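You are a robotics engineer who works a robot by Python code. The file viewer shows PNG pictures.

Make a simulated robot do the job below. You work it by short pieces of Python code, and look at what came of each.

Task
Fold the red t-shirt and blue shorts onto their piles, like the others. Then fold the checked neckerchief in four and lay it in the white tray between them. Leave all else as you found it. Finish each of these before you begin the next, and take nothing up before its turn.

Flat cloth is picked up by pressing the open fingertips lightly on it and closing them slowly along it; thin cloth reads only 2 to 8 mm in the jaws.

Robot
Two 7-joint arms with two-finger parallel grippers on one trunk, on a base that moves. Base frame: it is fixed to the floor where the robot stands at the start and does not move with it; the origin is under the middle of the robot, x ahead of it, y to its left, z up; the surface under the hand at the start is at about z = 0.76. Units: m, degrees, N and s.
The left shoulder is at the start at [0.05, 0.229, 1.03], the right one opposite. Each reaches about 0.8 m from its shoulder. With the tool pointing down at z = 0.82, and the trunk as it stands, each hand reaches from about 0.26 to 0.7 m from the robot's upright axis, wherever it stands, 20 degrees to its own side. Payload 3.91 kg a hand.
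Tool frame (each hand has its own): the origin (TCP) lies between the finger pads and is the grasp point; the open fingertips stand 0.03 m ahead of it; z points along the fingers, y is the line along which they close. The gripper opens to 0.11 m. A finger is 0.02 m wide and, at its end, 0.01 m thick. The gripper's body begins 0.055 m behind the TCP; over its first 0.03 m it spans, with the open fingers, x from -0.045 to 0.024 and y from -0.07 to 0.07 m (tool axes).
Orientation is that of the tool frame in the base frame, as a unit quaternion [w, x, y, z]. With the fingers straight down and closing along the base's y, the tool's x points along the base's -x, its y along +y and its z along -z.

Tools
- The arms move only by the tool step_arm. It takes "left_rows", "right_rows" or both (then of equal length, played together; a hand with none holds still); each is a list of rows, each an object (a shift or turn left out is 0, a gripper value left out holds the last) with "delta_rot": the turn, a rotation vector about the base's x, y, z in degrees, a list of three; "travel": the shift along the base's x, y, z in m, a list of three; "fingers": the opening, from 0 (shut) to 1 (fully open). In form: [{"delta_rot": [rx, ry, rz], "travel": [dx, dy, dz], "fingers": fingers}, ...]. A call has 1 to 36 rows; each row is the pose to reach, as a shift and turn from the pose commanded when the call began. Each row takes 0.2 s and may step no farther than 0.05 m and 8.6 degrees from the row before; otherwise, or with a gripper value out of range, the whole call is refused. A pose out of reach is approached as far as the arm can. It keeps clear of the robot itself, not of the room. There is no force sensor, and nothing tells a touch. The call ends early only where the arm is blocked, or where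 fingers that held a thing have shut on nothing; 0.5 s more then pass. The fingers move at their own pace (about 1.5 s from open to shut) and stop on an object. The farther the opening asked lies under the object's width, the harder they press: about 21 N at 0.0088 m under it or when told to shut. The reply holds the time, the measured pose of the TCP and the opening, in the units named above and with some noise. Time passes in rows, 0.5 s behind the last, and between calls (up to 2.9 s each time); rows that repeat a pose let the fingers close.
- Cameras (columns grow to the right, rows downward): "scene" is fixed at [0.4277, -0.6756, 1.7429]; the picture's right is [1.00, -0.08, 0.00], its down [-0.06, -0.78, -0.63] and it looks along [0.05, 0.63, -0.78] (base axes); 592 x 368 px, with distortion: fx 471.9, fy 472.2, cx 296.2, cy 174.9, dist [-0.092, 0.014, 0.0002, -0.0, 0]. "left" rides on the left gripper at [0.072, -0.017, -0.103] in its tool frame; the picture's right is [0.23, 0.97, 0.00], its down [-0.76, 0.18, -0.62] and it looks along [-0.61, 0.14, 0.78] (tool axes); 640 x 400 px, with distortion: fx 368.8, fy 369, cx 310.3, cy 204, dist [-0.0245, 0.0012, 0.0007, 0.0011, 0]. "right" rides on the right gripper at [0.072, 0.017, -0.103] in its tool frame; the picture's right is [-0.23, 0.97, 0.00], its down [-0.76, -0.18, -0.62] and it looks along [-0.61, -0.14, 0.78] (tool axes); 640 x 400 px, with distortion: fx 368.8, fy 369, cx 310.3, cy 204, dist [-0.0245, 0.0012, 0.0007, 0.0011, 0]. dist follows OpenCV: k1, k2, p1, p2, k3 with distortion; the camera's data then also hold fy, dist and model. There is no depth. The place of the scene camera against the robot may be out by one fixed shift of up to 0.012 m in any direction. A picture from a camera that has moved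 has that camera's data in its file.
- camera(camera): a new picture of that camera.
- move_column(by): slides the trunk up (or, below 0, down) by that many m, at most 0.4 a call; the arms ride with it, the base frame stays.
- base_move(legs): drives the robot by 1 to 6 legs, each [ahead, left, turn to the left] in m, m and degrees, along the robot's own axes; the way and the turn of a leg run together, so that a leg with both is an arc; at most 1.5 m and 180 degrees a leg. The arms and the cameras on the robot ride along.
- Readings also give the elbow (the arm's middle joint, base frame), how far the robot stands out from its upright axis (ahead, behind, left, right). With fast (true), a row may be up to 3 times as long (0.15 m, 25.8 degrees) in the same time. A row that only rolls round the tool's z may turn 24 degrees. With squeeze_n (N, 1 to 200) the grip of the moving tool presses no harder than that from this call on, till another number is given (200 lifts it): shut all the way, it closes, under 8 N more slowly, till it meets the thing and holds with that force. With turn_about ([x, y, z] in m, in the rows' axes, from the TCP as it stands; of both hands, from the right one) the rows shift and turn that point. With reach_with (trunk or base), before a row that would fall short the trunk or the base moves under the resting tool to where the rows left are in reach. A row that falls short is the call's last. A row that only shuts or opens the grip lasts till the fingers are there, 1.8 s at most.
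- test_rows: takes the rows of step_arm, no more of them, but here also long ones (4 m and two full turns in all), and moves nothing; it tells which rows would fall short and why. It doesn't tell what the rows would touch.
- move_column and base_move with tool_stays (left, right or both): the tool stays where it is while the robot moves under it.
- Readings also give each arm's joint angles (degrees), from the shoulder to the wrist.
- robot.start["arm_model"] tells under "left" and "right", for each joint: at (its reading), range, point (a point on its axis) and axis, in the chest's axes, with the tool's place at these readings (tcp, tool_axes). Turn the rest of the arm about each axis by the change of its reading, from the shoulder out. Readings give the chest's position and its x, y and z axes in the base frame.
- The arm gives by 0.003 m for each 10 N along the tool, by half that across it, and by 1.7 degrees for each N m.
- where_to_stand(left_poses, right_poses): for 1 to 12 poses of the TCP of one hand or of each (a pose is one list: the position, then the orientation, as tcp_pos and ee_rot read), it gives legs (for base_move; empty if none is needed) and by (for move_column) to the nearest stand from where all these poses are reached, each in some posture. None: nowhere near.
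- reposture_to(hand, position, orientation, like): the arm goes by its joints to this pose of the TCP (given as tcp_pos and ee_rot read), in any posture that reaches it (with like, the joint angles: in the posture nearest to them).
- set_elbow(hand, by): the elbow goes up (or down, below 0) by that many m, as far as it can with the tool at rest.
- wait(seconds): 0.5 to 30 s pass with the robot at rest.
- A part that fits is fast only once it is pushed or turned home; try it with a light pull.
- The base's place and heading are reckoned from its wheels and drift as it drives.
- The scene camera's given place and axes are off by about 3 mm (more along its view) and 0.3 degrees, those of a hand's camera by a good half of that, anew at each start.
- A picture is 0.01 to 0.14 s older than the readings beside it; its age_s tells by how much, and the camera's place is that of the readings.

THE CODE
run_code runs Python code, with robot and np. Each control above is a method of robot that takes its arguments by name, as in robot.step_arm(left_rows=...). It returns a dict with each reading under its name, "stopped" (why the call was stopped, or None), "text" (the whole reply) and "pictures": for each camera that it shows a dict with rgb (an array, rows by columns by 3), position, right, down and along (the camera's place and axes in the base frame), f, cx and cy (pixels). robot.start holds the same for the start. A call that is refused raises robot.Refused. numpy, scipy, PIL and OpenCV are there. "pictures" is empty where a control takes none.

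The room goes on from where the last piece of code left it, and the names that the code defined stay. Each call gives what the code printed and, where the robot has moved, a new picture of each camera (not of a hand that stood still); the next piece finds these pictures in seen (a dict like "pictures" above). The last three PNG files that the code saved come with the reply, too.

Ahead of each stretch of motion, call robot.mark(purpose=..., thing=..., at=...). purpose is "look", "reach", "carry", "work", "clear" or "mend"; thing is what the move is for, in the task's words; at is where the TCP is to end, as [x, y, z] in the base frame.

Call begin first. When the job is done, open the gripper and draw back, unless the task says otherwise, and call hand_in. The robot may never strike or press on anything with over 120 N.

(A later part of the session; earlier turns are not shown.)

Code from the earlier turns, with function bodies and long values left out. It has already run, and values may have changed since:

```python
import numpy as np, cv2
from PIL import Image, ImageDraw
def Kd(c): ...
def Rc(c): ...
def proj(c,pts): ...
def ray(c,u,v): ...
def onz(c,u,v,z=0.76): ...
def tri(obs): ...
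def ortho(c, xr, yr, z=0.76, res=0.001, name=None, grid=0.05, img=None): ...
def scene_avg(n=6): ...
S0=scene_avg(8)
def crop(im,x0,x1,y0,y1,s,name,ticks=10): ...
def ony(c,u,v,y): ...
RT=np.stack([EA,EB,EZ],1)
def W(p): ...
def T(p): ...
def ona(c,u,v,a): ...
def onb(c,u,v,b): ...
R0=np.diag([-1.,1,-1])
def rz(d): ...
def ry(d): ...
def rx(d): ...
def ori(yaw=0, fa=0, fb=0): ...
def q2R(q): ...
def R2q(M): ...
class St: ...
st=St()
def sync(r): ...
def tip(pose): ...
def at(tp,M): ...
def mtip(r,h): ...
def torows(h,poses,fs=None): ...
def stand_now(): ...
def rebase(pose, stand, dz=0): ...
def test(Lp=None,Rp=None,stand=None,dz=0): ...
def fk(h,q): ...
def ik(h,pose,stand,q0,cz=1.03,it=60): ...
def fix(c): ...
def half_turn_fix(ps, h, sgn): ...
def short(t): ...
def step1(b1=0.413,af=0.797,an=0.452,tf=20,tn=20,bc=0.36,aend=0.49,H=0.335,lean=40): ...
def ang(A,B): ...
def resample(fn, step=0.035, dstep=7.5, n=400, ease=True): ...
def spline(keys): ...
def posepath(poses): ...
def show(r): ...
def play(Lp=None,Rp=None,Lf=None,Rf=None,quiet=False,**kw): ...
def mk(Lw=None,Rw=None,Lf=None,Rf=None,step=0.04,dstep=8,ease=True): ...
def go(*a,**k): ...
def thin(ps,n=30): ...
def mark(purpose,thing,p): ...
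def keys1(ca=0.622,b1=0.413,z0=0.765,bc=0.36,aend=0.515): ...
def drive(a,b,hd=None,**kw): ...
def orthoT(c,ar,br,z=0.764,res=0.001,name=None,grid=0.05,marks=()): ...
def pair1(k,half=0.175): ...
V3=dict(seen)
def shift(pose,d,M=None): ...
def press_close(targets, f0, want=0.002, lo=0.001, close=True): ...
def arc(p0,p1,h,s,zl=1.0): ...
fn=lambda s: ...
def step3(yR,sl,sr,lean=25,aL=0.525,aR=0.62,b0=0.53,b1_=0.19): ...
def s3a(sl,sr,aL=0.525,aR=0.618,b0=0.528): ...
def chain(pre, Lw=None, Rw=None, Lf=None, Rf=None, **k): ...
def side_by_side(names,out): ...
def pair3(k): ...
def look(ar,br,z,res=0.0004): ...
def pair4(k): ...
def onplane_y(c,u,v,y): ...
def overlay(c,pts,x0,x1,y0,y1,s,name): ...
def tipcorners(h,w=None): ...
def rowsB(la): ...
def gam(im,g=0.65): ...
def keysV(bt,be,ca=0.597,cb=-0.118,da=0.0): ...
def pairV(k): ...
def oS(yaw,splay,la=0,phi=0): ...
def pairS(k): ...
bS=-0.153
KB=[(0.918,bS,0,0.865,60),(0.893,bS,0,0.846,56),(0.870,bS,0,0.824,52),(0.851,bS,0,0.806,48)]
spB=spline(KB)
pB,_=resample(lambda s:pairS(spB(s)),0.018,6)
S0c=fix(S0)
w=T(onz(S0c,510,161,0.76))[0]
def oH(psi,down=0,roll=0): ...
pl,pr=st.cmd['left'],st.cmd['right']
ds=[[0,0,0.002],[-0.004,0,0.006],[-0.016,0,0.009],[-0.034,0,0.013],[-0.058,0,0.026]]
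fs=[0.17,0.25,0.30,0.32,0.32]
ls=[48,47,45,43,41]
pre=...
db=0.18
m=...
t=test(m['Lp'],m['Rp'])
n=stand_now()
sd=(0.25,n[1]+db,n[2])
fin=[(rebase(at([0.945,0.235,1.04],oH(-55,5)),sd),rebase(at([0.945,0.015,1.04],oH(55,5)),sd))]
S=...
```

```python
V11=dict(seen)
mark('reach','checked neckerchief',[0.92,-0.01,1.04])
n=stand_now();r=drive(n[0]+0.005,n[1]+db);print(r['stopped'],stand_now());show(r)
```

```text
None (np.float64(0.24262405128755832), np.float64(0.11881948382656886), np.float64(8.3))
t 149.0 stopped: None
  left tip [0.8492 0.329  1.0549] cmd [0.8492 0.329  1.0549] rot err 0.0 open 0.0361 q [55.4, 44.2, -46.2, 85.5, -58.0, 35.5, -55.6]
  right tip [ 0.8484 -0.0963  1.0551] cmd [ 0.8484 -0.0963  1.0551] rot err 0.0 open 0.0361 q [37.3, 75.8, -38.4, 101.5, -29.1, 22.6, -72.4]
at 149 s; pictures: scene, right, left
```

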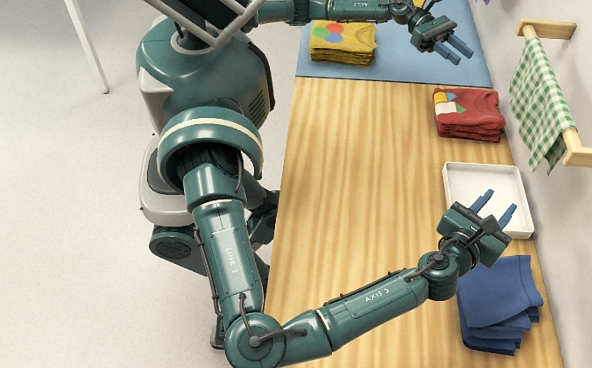

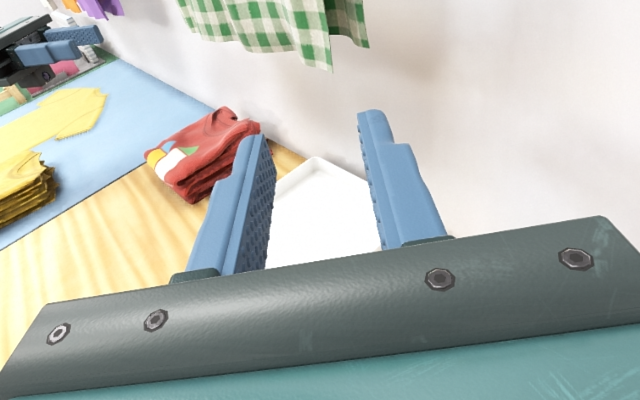

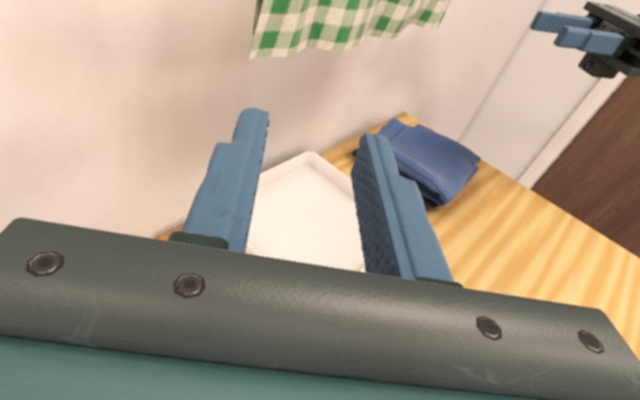

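```python
def avg(h,n=4):
    cs=[robot.camera(camera=h)['pictures'][h] for i in range(n)];c=dict(cs[-1]);c['rgb']=np.mean([k['rgb'].astype(float) for k in cs],0).round().astype(np.uint8);return c
V12={'left':avg('left'),'right':avg('right'),'scene':fix(scene_avg(4))}
crop(V12['left']['rgb'],230,470,0,80,6,'/tmp/a.png');crop(V12['right']['rgb'],160,400,0,80,6,'/tmp/b.png');crop(V11['right']['rgb'],120,360,0,80,6,'/tmp/c.png')
ims=[Image.open('/tmp/%s.png'%k) for k in 'abc'];I=Image.new('RGB',(1440,1440))
for i,m_ in enumerate(ims):I.paste(m_,(0,480*i))
I.save('c0.png')
S=V12['scene']
for nm,o in dict(FR=[(V12['right'],332,72),(S,531,173)],FR2=[(V12['right'],332,72),(V11['right'],220,41),(V12['left'],441,27)],BR=[(V12['right'],369,48),(S,547.5,175)],BR2=[(V12['right'],369,48),(V11['right'],244,24)],FL=[(V12['left'],250,57),(S,509,93)],FL2=[(V12['left'],250,57),(V12['right'],187,31)]).items():
    p,e=tri(o);print(nm,T(p).round(3),np.round(e,4))
overlay(S,tipcorners('right')+tipcorners('left'),420,592,10,250,5,'c1.png')
```

```text
FR [9.410e-01 1.000e-03 1.024e+00] [0.0039 0.0039]
FR2 [ 0.937 -0.013  1.03 ] [0.0019 0.0018 0.003 ]
BR [ 0.969 -0.01   1.032] [0.0048 0.0048]
BR2 [ 0.965 -0.02   1.034] [0.0002 0.0002]
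FL [0.953 0.257 1.024] [0.0094 0.0094]
FL2 [0.953 0.263 1.028] [0.005 0.005]
at 149 s; pictures: c.png, c0.png, c1.png
```

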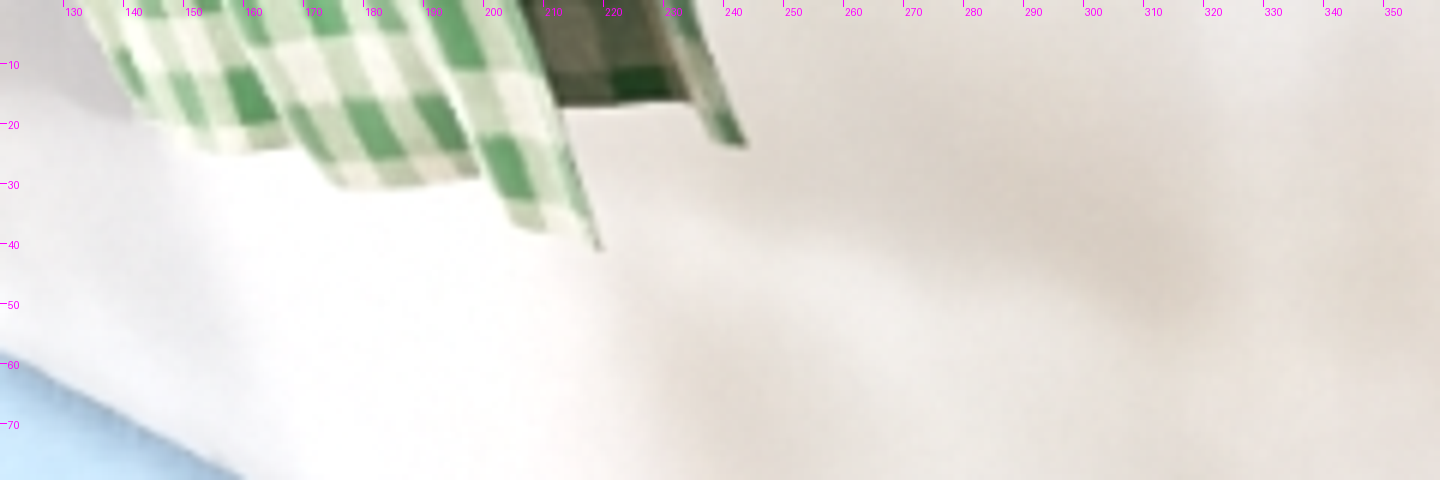

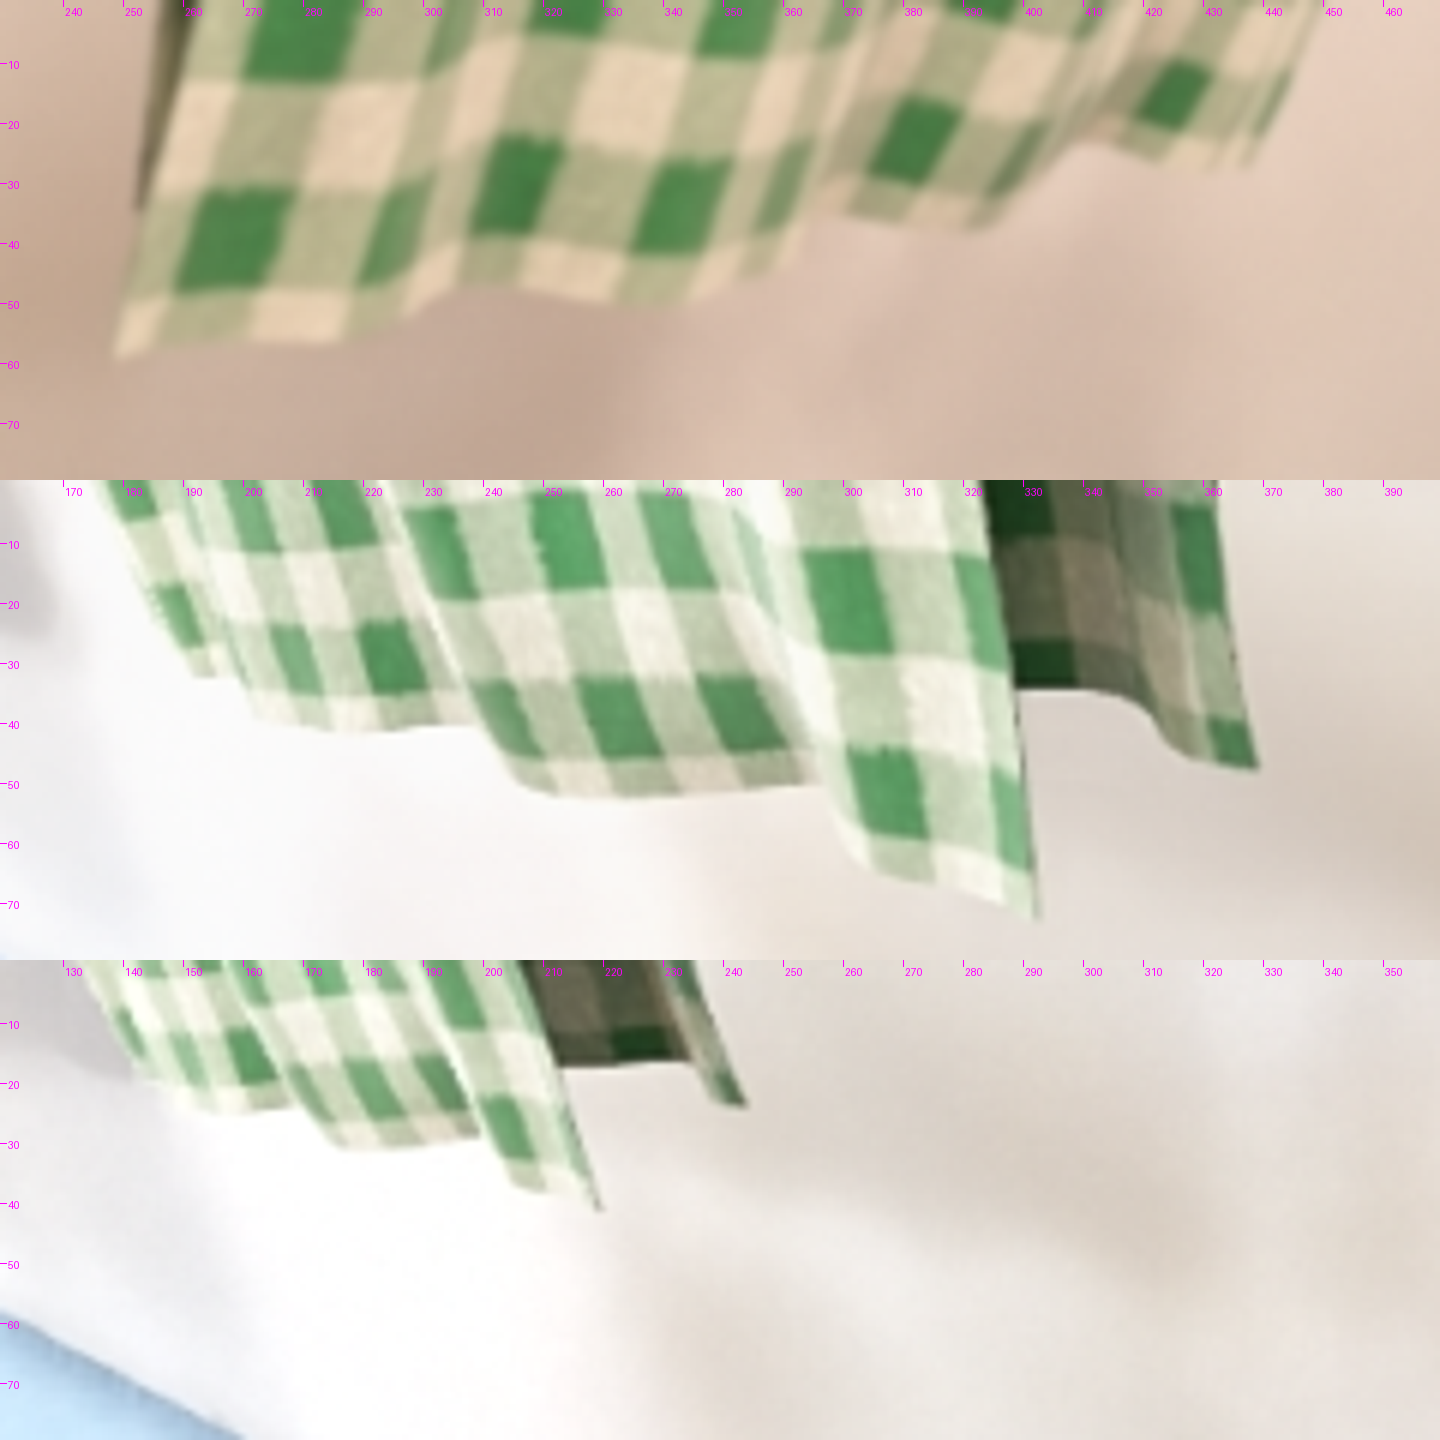

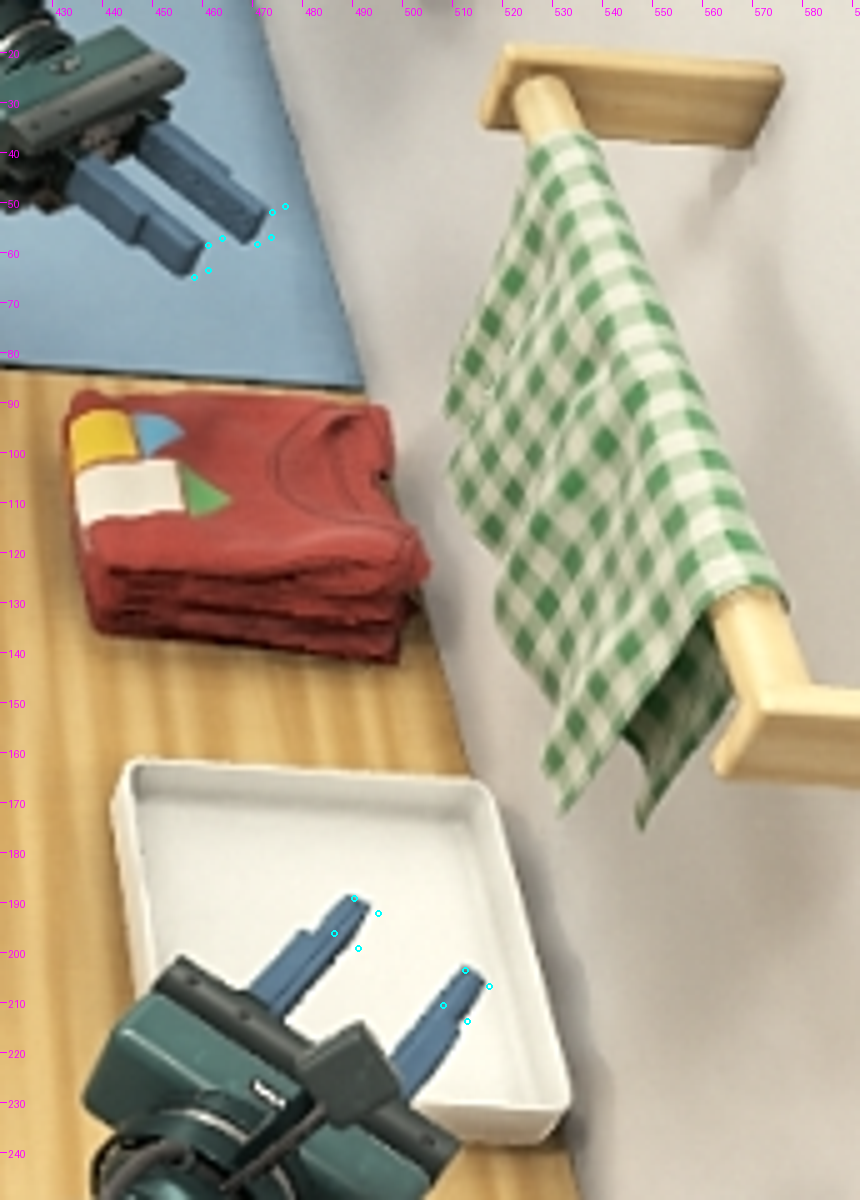

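```python
print(T(onz(V12['left'],249,59,1.029)).round(3),T(onz(V12['left'],252,35,1.033)).round(3),T(onz(V12['right'],332.5,72.5,1.03)).round(3),T(onz(V12['right'],369,47.5,1.034)).round(3))
m=mk([at([0.93,0.30,1.047],oH(-58,5))],[at([0.928,-0.05,1.047],oH(66,5))],0.29,0.29,step=0.03)
t=test(m['Lp']+[at([0.95,0.24,1.045],oH(-58,5))],m['Rp']+[at([0.936,0.01,1.045],oH(66,5))]);print(short(t))
if t.startswith('every'):
    mark('reach','checked neckerchief',m['Rp'][-1][0]);r=play(**m)
```

```text
[0.959 0.26  1.029] [0.983 0.237 1.033] [ 0.933 -0.015  1.03 ] [ 0.966 -0.02   1.034]
OK
t 150.5 stopped: None
  left tip [0.9296 0.3002 1.0473] cmd [0.93  0.3   1.047] rot err 0.2 open 0.0331 q [67.0, 22.7, -44.1, 47.9, -53.6, 55.3, -74.6]
  right tip [ 0.9272 -0.0492  1.0469] cmd [ 0.928 -0.05   1.047] rot err 0.4 open 0.0329 q [58.9, 49.5, -45.3, 64.3, -38.8, 54.6, -76.1]
at 150 s; pictures: scene, right, left
```

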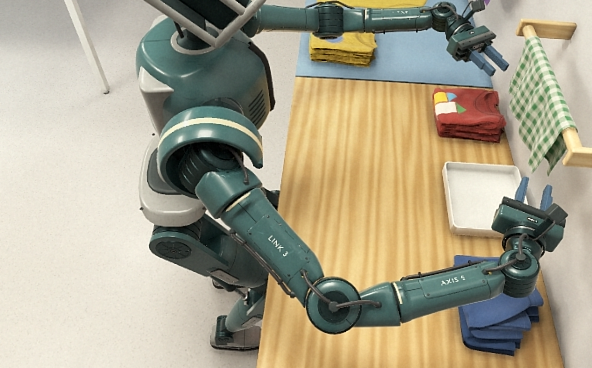

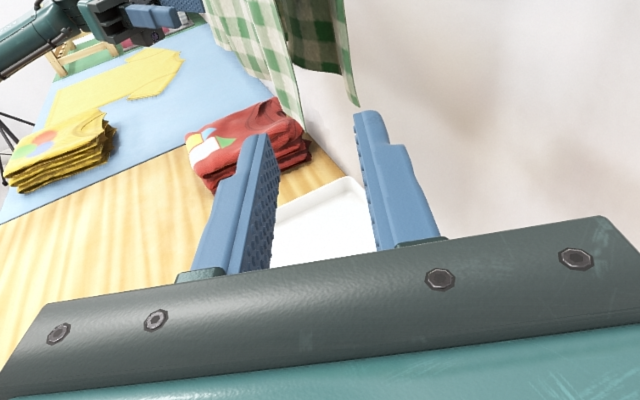

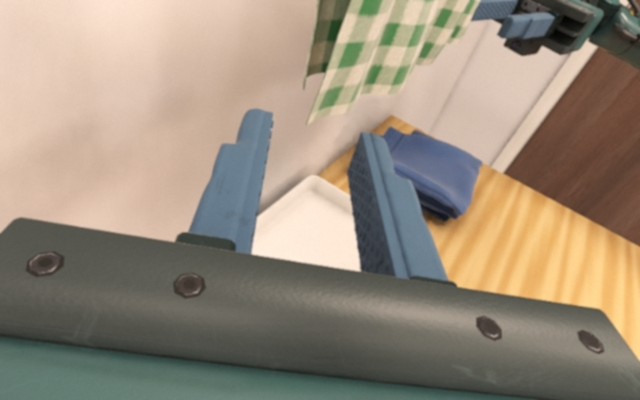

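```python
V13={'left':avg('left'),'right':avg('right')}
crop(V13['left']['rgb'],250,410,0,160,5,'/tmp/a.png');crop(V13['right']['rgb'],230,390,0,160,5,'/tmp/b.png');side_by_side(['/tmp/a.png','/tmp/b.png'],'c0.png')
for nm,o in dict(FL=[(V12['left'],249,59),(V13['left'],307,124)],BL=[(V12['left'],252,35),(V13['left'],304,90)],FR=[(V12['right'],332.5,72.5),(V13['right'],305,131)],BR=[(V12['right'],369,47.5),(V13['right'],360,108)]).items():
    p,e=tri(o);print(nm,T(p).round(4),np.round(e,4))
for nm,c_,p in (('FL',V13['left'],(307,124)),('BL',V13['left'],(304,90)),('FR',V13['right'],(305,131)),('BR',V13['right'],(360,108))):print(nm,[T(onz(c_,*p,z)).round(3)[:2] for z in(1.025,1.03,1.035)])
```

```text
FL [0.9461 0.2735 1.037 ] [0.0002 0.0002]
BL [0.9586 0.2611 1.0457] [0.0001 0.0001]
FR [ 0.9387 -0.0076  1.0264] [0.0005 0.0005]
BR [ 0.967  -0.0184  1.033 ] [0.0003 0.0003]
FL [array([0.955, 0.256]), array([0.951, 0.263]), array([0.948, 0.271])]
BL [array([0.978, 0.224]), array([0.974, 0.233]), array([0.969, 0.242])]
FR [array([ 0.94 , -0.004]), array([ 0.937, -0.012]), array([ 0.935, -0.02 ])]
BR [array([ 0.973, -0.006]), array([ 0.969, -0.014]), array([ 0.965, -0.022])]
at 150 s; pictures: a.png, b.png, c0.png
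```

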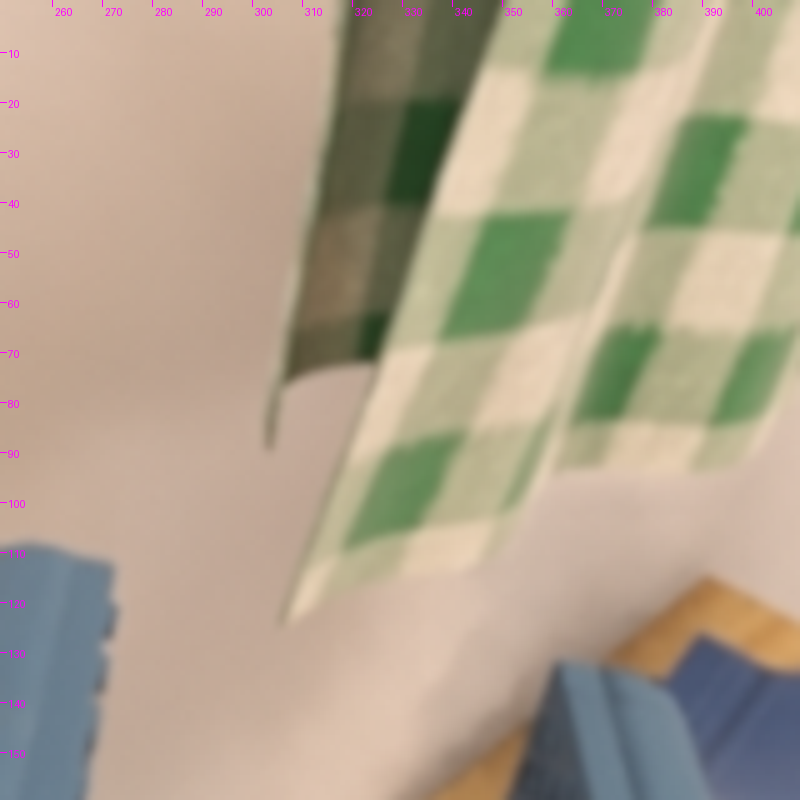

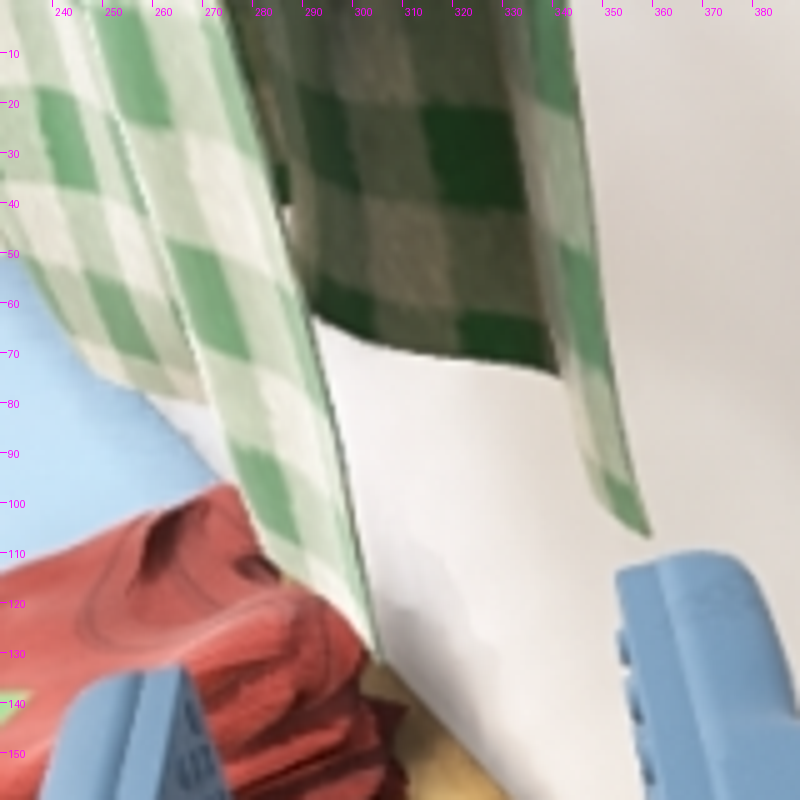

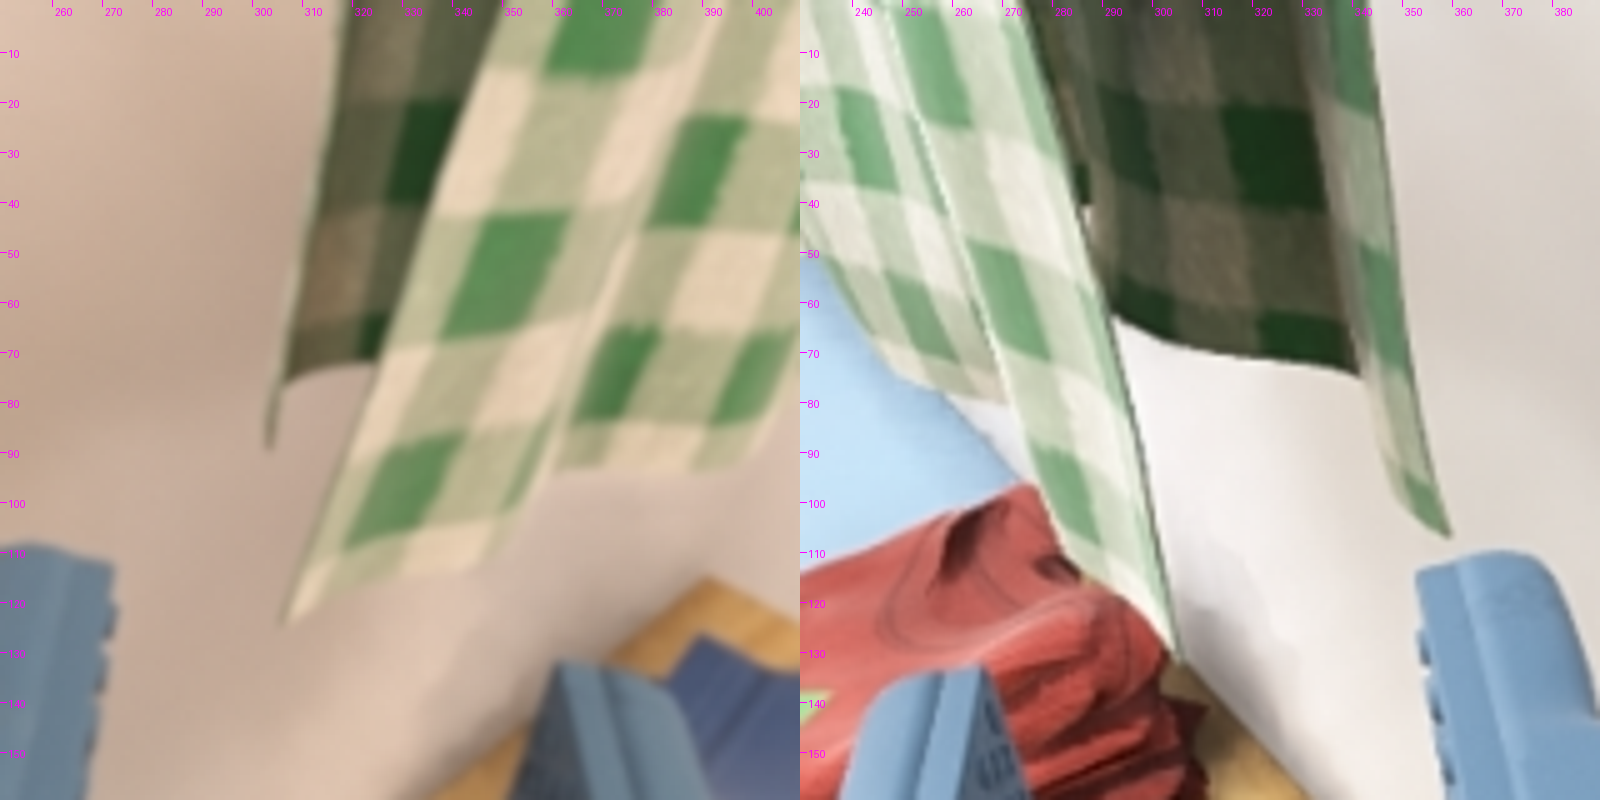

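```python
Lw=[at([0.940,0.280,1.045],oH(-58,5)),at([0.9425,0.262,1.044],oH(-58,5)),at([0.9385,0.251,1.044],oH(-58,5)),at([0.937,0.244,1.044],oH(-58,5))]
Rw=[at([0.933,-0.028,1.043],oH(66,5)),at([0.936,-0.008,1.04],oH(66,5)),at([0.936,0.006,1.039],oH(66,5)),at([0.936,0.015,1.039],oH(66,5))]
print(short(test(Lw,Rw)))
r=play(Lw,Rw,[0.27]*4,[0.27]*4)
V14={'left':avg('left'),'right':avg('right')}
crop(V14['left']['rgb'],220,420,20,220,4,'/tmp/a.png');crop(V14['right']['rgb'],220,420,20,220,4,'/tmp/b.png');side_by_side(['/tmp/a.png','/tmp/b.png'],'c0.png')
```

```text
OK
t 151.7 stopped: None
  left tip [0.9365 0.2441 1.0433] cmd [0.937 0.244 1.044] rot err 0.1 open 0.0301 q [66.7, 18.2, -46.4, 49.9, -55.9, 49.1, -72.3]
  right tip [0.9362 0.0156 1.039 ] cmd [0.936 0.015 1.039] rot err 0.3 open 0.0299 q [59.9, 43.8, -48.3, 66.8, -42.9, 46.4, -73.3]
at 152 s; pictures: scene, right, left, a.png, b.png, c0.png
```

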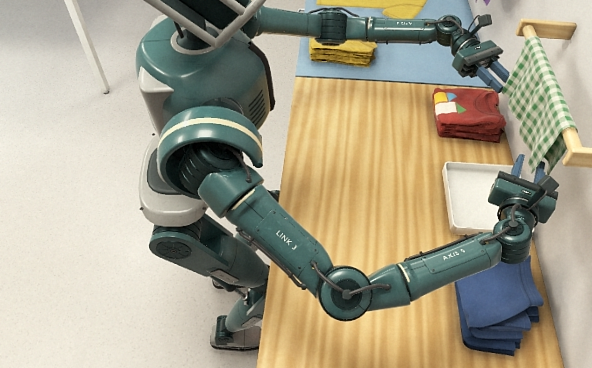

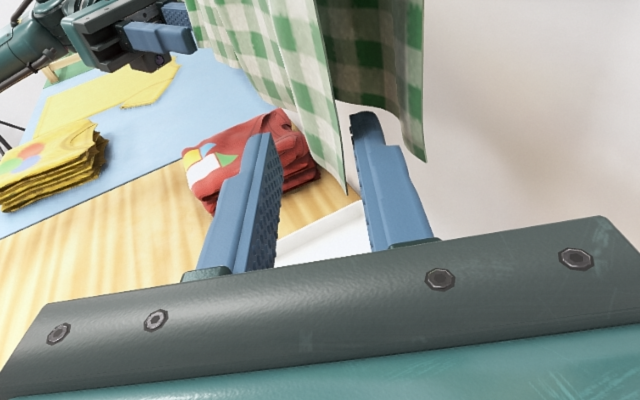

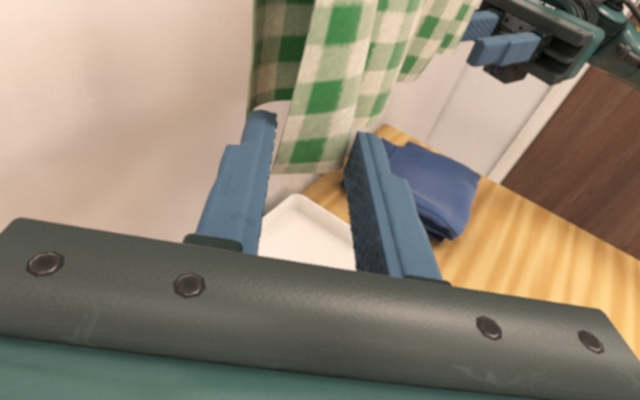

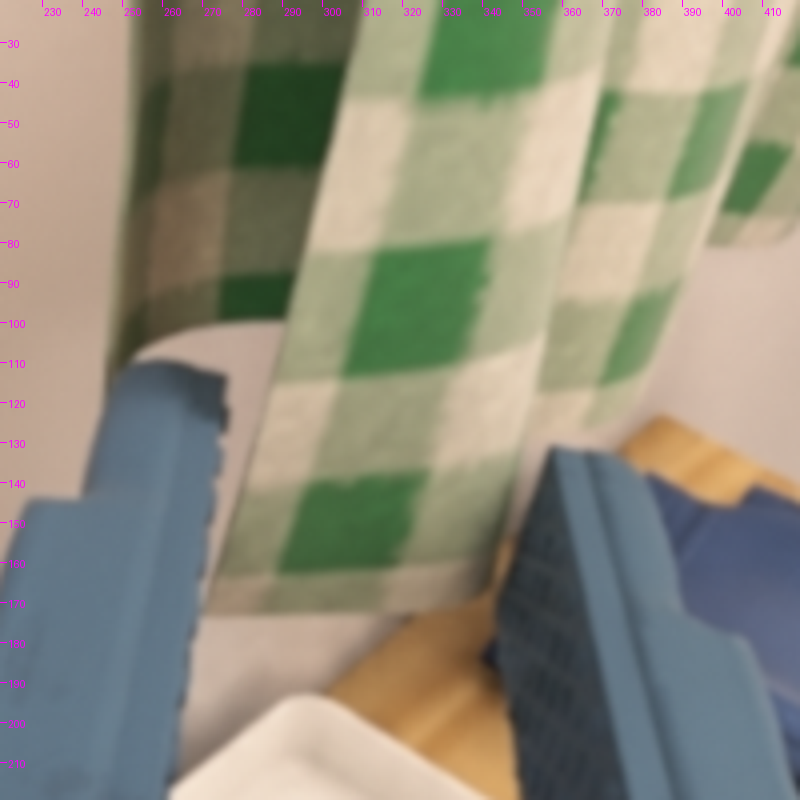

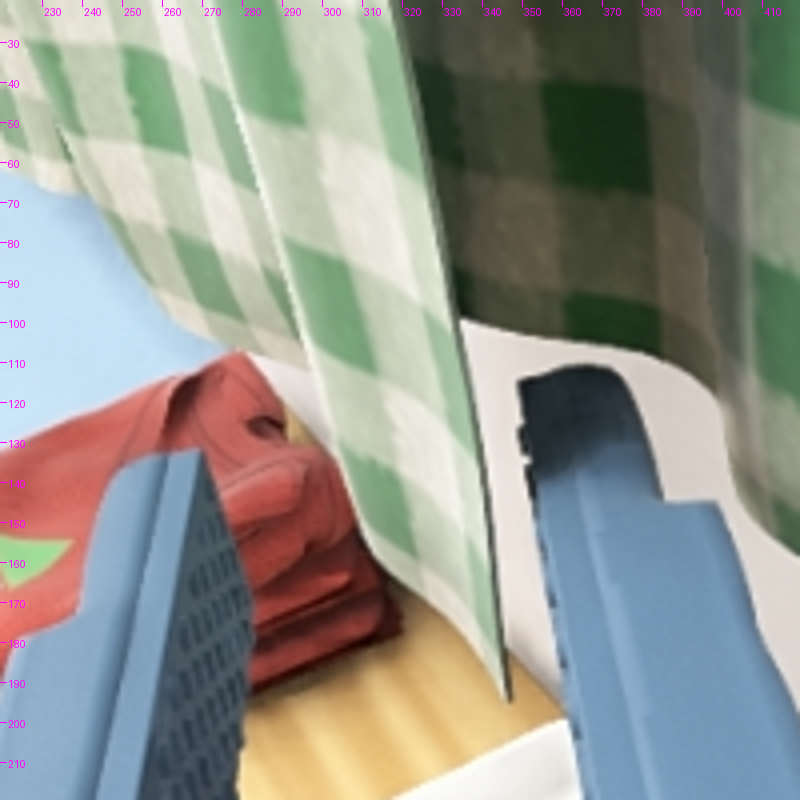

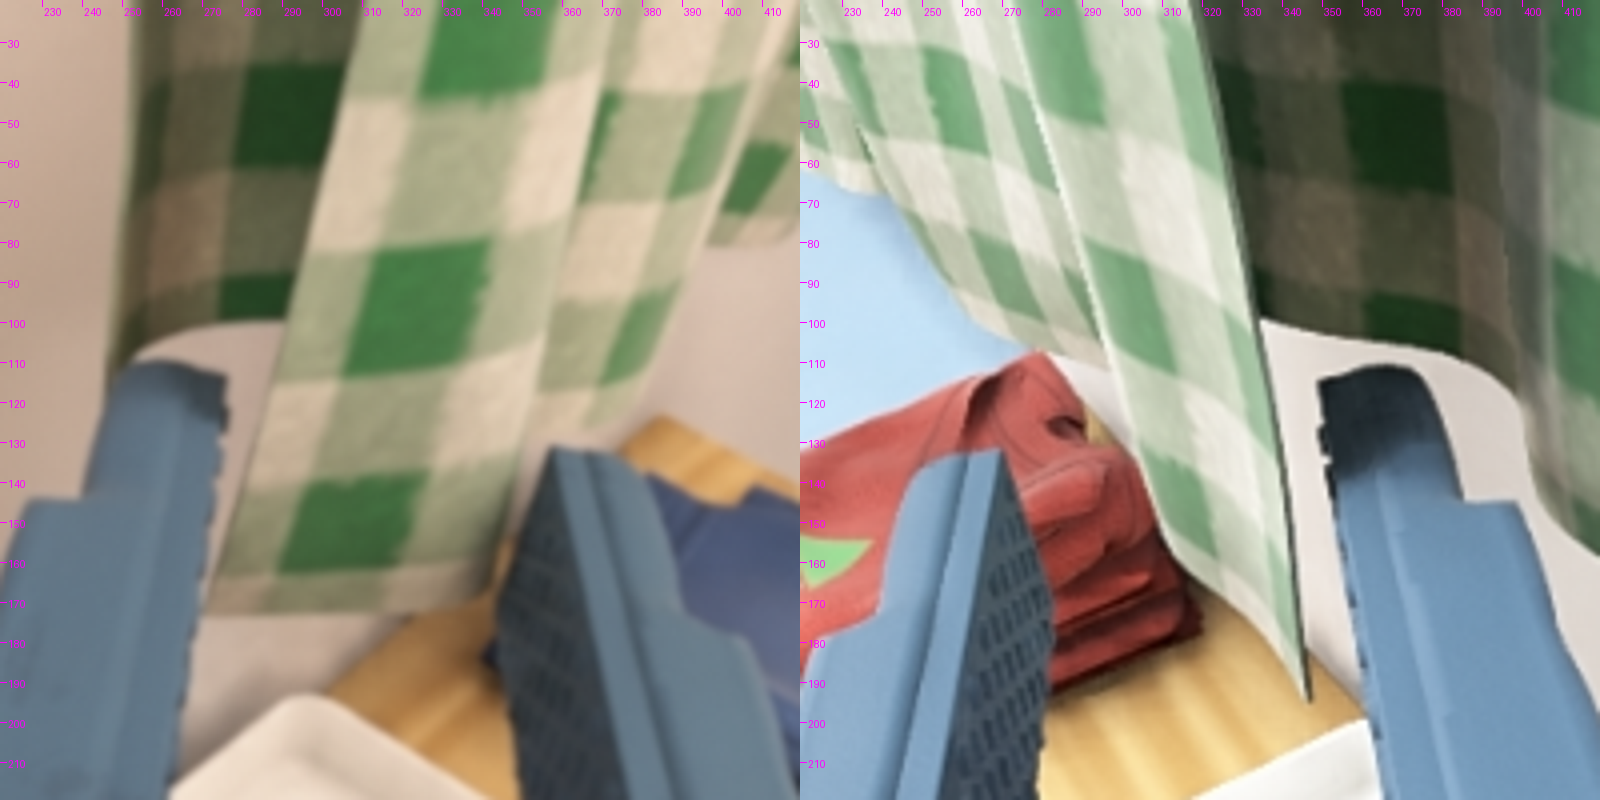

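```python
for h,o in (('left',[(V12['left'],249,59),(V13['left'],307,124),(V14['left'],270,173)]),('right',[(V12['right'],332.5,72.5),(V13['right'],305,131),(V14['right'],347,195)])):
    p,e=tri(o);p=T(p);M=st.cmd[h][1];print(h,p.round(4),np.round(e,4),'in tool from tip',(M.T@(p-mtip(st.last,h))).round(4))
```

```text
left [0.9423 0.2733 1.0389] [0.0028 0.0037 0.0065] in tool from tip [-0.0062 -0.0204 -0.0212]
right [ 0.9382 -0.0084  1.0268] [0.0004 0.0006 0.0004] in tool from tip [-0.0139  0.0115 -0.02  ]
at 152 s; pictures: none, as the robot has not moved
```

```python
pl=at([0.937,0.238,1.044],oH(-58,5));pr=st.cmd['right']
r=play([pl]*4,[pr]*4,[0.27,0.18,0.0,0.0],[0.27,0.18,0.0,0.0])
```

```text
t 162.2 stopped: None
  left tip [0.9372 0.2383 1.0439] cmd [0.937 0.238 1.044] rot err 0.2 open 0.0023 q [66.8, 17.7, -46.7, 49.9, -56.2, 48.5, -72.0]
  right tip [0.9361 0.0159 1.0389] cmd [0.936 0.015 1.039] rot err 0.2 open 0.0018 q [59.9, 43.8, -48.3, 66.8, -42.9, 46.4, -73.3]
at 162 s; pictures: scene, right, left
```

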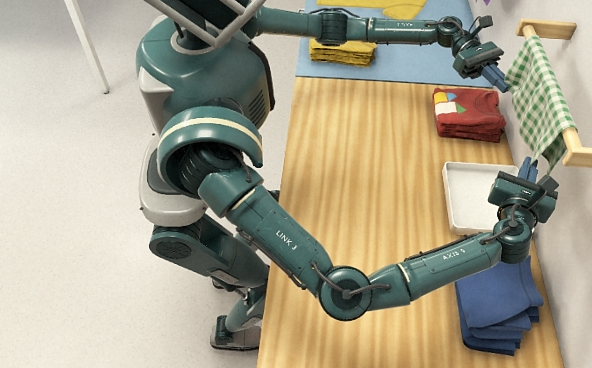

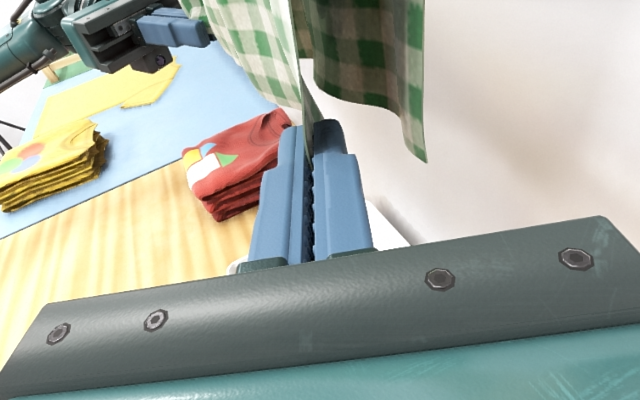

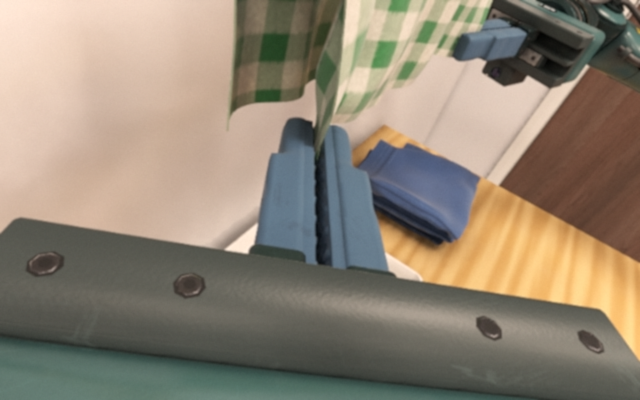

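```python
tl,tr=mtip(r,'left'),mtip(r,'right');bN=(tl[1]+tr[1])/2;dzN=0.0015
def pairN(k):
    a,z,half,pL,pR,down,roll=k
    return at([a,bN+half,z+dzN],oH(-pL,down,-roll)),at([a,bN-half,z-dzN],oH(pR,down,roll))
KA=[(0.9365,1.0415,0.1112,58,66,5,0),(0.87,1.07,0.114,64,70,5,30),(0.81,1.15,0.118,70,74,8,62),(0.76,1.26,0.120,74,76,10,85),(0.70,1.35,0.121,76,76,12,90),(0.65,1.33,0.121,78,78,15,90),(0.61,1.20,0.121,82,82,28,90),(0.58,1.10,0.121,86,86,38,90)]
KB=[(0.57,1.05,0.125,88,88,42,90),(0.66,1.0,0.125,88,88,44,90),(0.76,0.91,0.125,88,88,46,90),(0.70,0.86,0.125,88,88,48,90),(0.60,0.78,0.125,88,88,50,90)]
spA=spline(KA);pA,_=resample(lambda s:pairN(spA(s)),0.034,7.5);print(len(pA))
allp=thin(pA,26)+[pairN(k) for k in KB]
print(test([p[0] for p in allp],[p[1] for p in allp]))
```

```text
25
every row is in reach
at 162 s; pictures: scene
```

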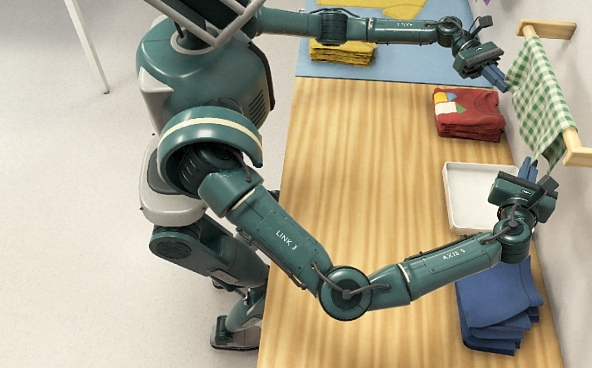

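```python
mark('carry','checked neckerchief',pA[-1][1][0])
r=play([p[0] for p in pA],[p[1] for p in pA])
```

```text
t 167.7 stopped: None
  left tip [0.5795 0.2482 1.1016] cmd [0.58   0.2481 1.1015] rot err 0.1 open 0.0025 q [93.4, 62.6, -71.7, 121.4, -48.4, 63.5, 54.1]
  right tip [0.5792 0.0068 1.0984] cmd [0.58   0.0061 1.0985] rot err 0.3 open 0.0018 q [94.5, 86.3, -69.5, 134.8, -47.6, 60.3, 60.7]
at 168 s; pictures: scene, right, left
```

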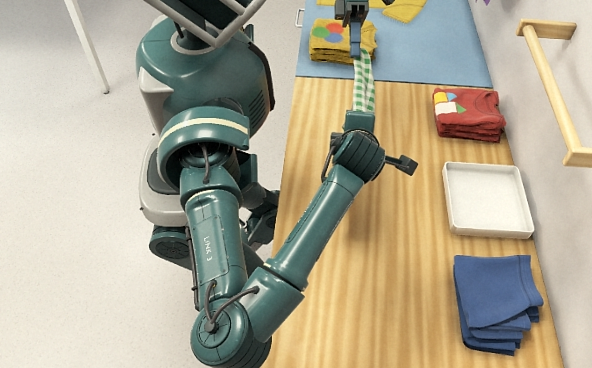

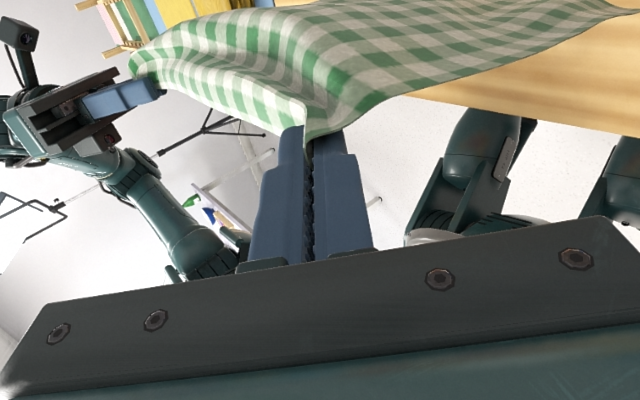

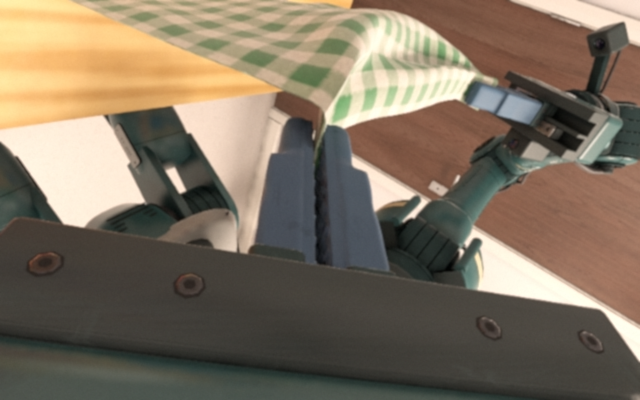

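```python
V15={'left':avg('left'),'right':avg('right'),'scene':fix(scene_avg(4))}
crop(V15['left']['rgb'],0,540,0,160,3,'/tmp/a.png',20);crop(V15['right']['rgb'],100,640,0,160,3,'/tmp/b.png',20)
I=Image.new('RGB',(1620,960));I.paste(Image.open('/tmp/a.png'),(0,0));I.paste(Image.open('/tmp/b.png'),(0,480));I.save('c0.png')
def onplaneA(c,name,a,br,zr,res=0.0005):
    Zs=np.arange(zr[1],zr[0],-res);Bs=np.arange(br[1],br[0],-res);Z,B=np.meshgrid(Zs,Bs,indexing='ij')
    uv=proj(c,np.stack([np.full(Z.size,a),B.ravel(),Z.ravel()],1)@RT.T).astype(np.float32)
    I=Image.fromarray(cv2.remap(c['rgb'],uv[:,0].reshape(Z.shape),uv[:,1].reshape(Z.shape),cv2.INTER_CUBIC));D=ImageDraw.Draw(I,'RGBA')
    for z in np.arange(np.ceil(zr[0]/.05)*.05,zr[1],.05):q=(zr[1]-z)/res;D.line([(0,q),(I.width,q)],fill=(0,0,0,70));D.text((2,q),'%.2f'%z,fill=(255,0,0))
    for b in np.arange(np.ceil(br[0]/.05)*.05,br[1],.05):q=(br[1]-b)/res;D.line([(q,0),(q,I.height)],fill=(0,0,0,70));D.text((q,2),'%.2f'%b,fill=(255,0,0))
    I.save(name)
onplaneA(V15['left'],'/tmp/a.png',0.585,(-0.06,0.31),(0.76,1.15));onplaneA(V15['right'],'/tmp/b.png',0.585,(-0.06,0.31),(0.76,1.15));side_by_side(['/tmp/a.png','/tmp/b.png'],'c1.png')
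crop(V15['scene']['rgb'],310,420,30,190,6,'c2.png')
```

```text
at 171 s; pictures: b.png, c1.png, c2.png
```

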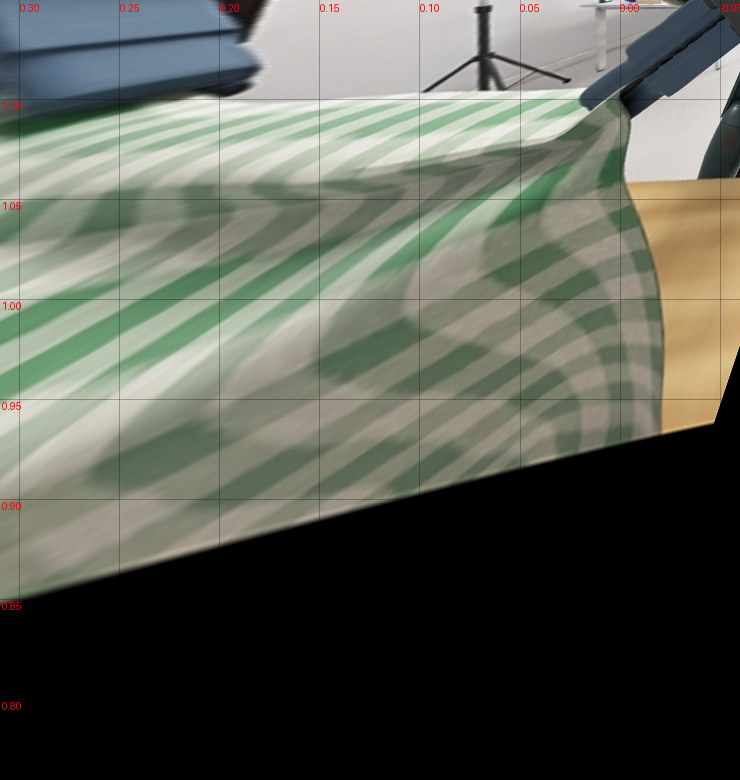

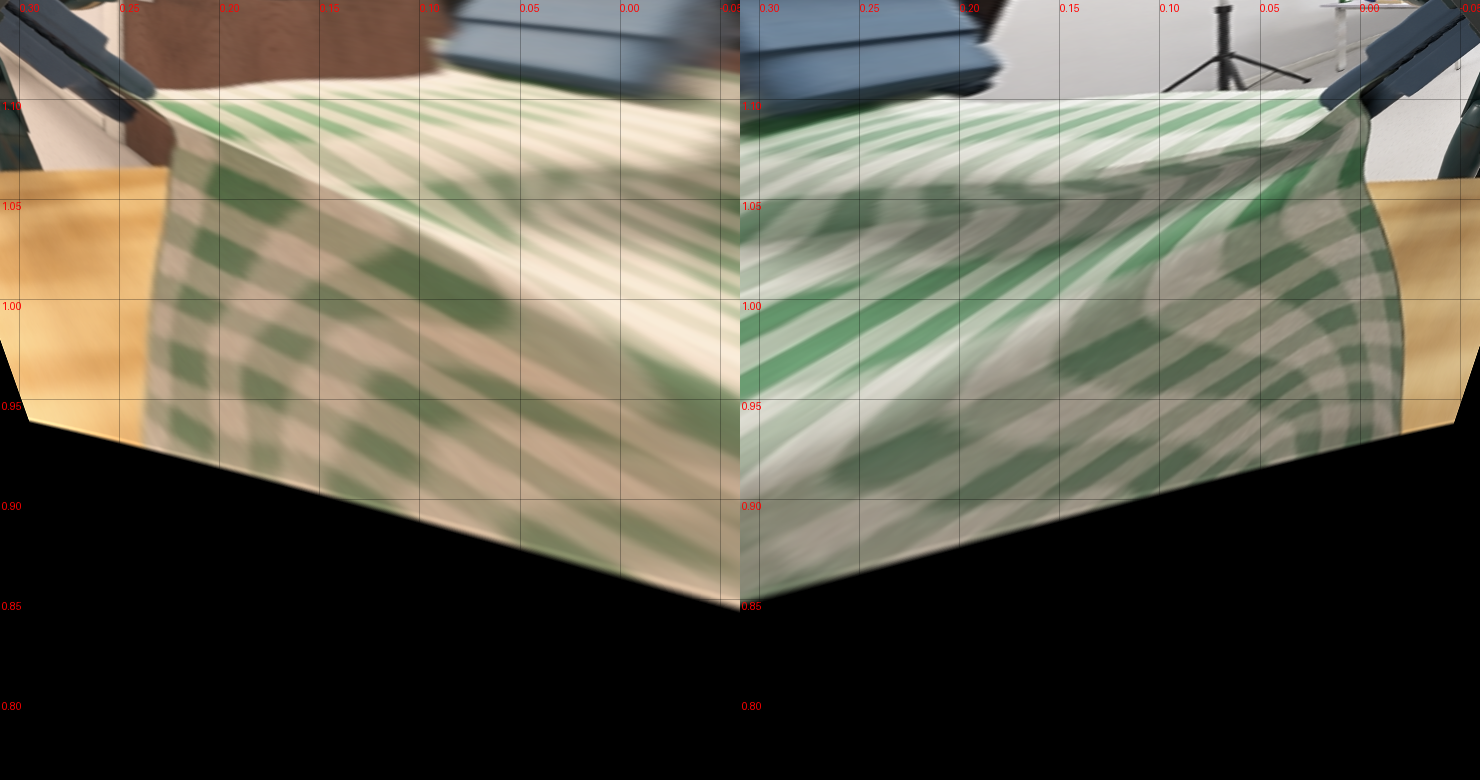

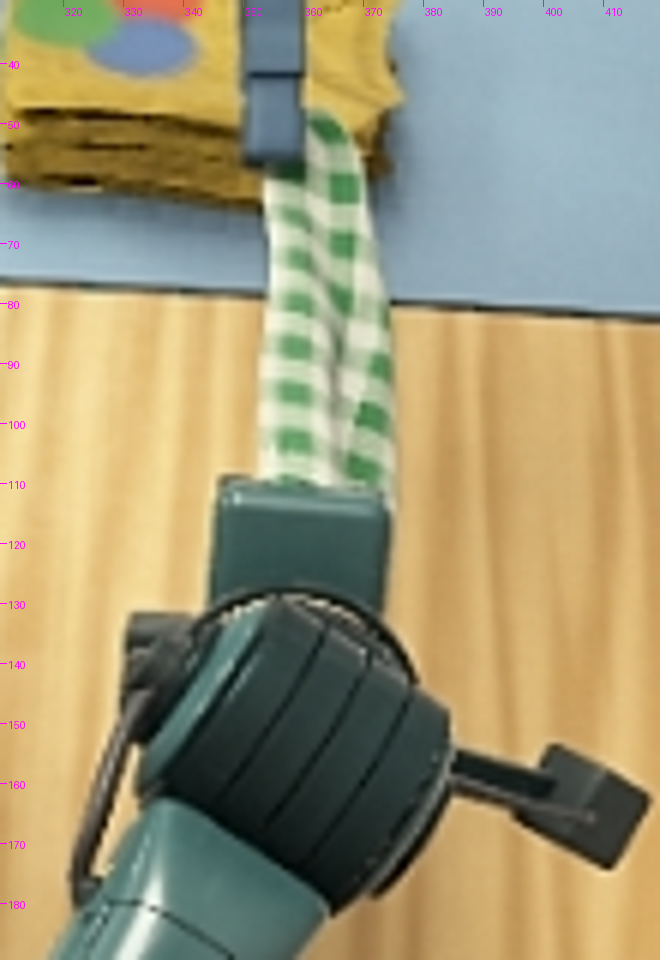

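```python
KB=[KA[-1],(0.552,1.06,0.1215,87,87,40,90),(0.556,1.025,0.122,88,88,41,90),(0.61,0.995,0.122,88,88,42,90),(0.675,0.962,0.122,88,88,43,90),(0.725,0.93,0.122,88,88,44,90)]
spB=spline(KB);pB,_=resample(lambda s:pairN(spB(s)),0.022,7)
t=test([p[0] for p in pB],[p[1] for p in pB]);print(short(t),len(pB))
if t.startswith('every'):
    mark('work','checked neckerchief',pairN((0.62,0.78,0.122,88,88,50,90))[1][0]);r=play([p[0] for p in pB],[p[1] for p in pB])
    V16=look((0.50,0.82),(-0.07,0.31),0.762,res=0.0005)
    orthoT(V16['scene'],(0.45,0.9),(-0.15,0.4),name='o1.png',res=0.0006,z=0.762)
```

```text
OK 14
t 175.1 stopped: None
  left tip [0.7245 0.2494 0.9313] cmd [0.725  0.2491 0.9315] rot err 0.3 open 0.0025 q [78.6, 42.0, -81.5, 88.4, -60.1, 63.3, 30.0]
  right tip [0.7244 0.0057 0.9291] cmd [0.725  0.0051 0.9285] rot err 0.2 open 0.0018 q [80.2, 67.0, -86.7, 105.8, -59.0, 53.4, 35.3]
at 175 s; pictures: scene, right, left, right.png, o0.png, o1.png
```

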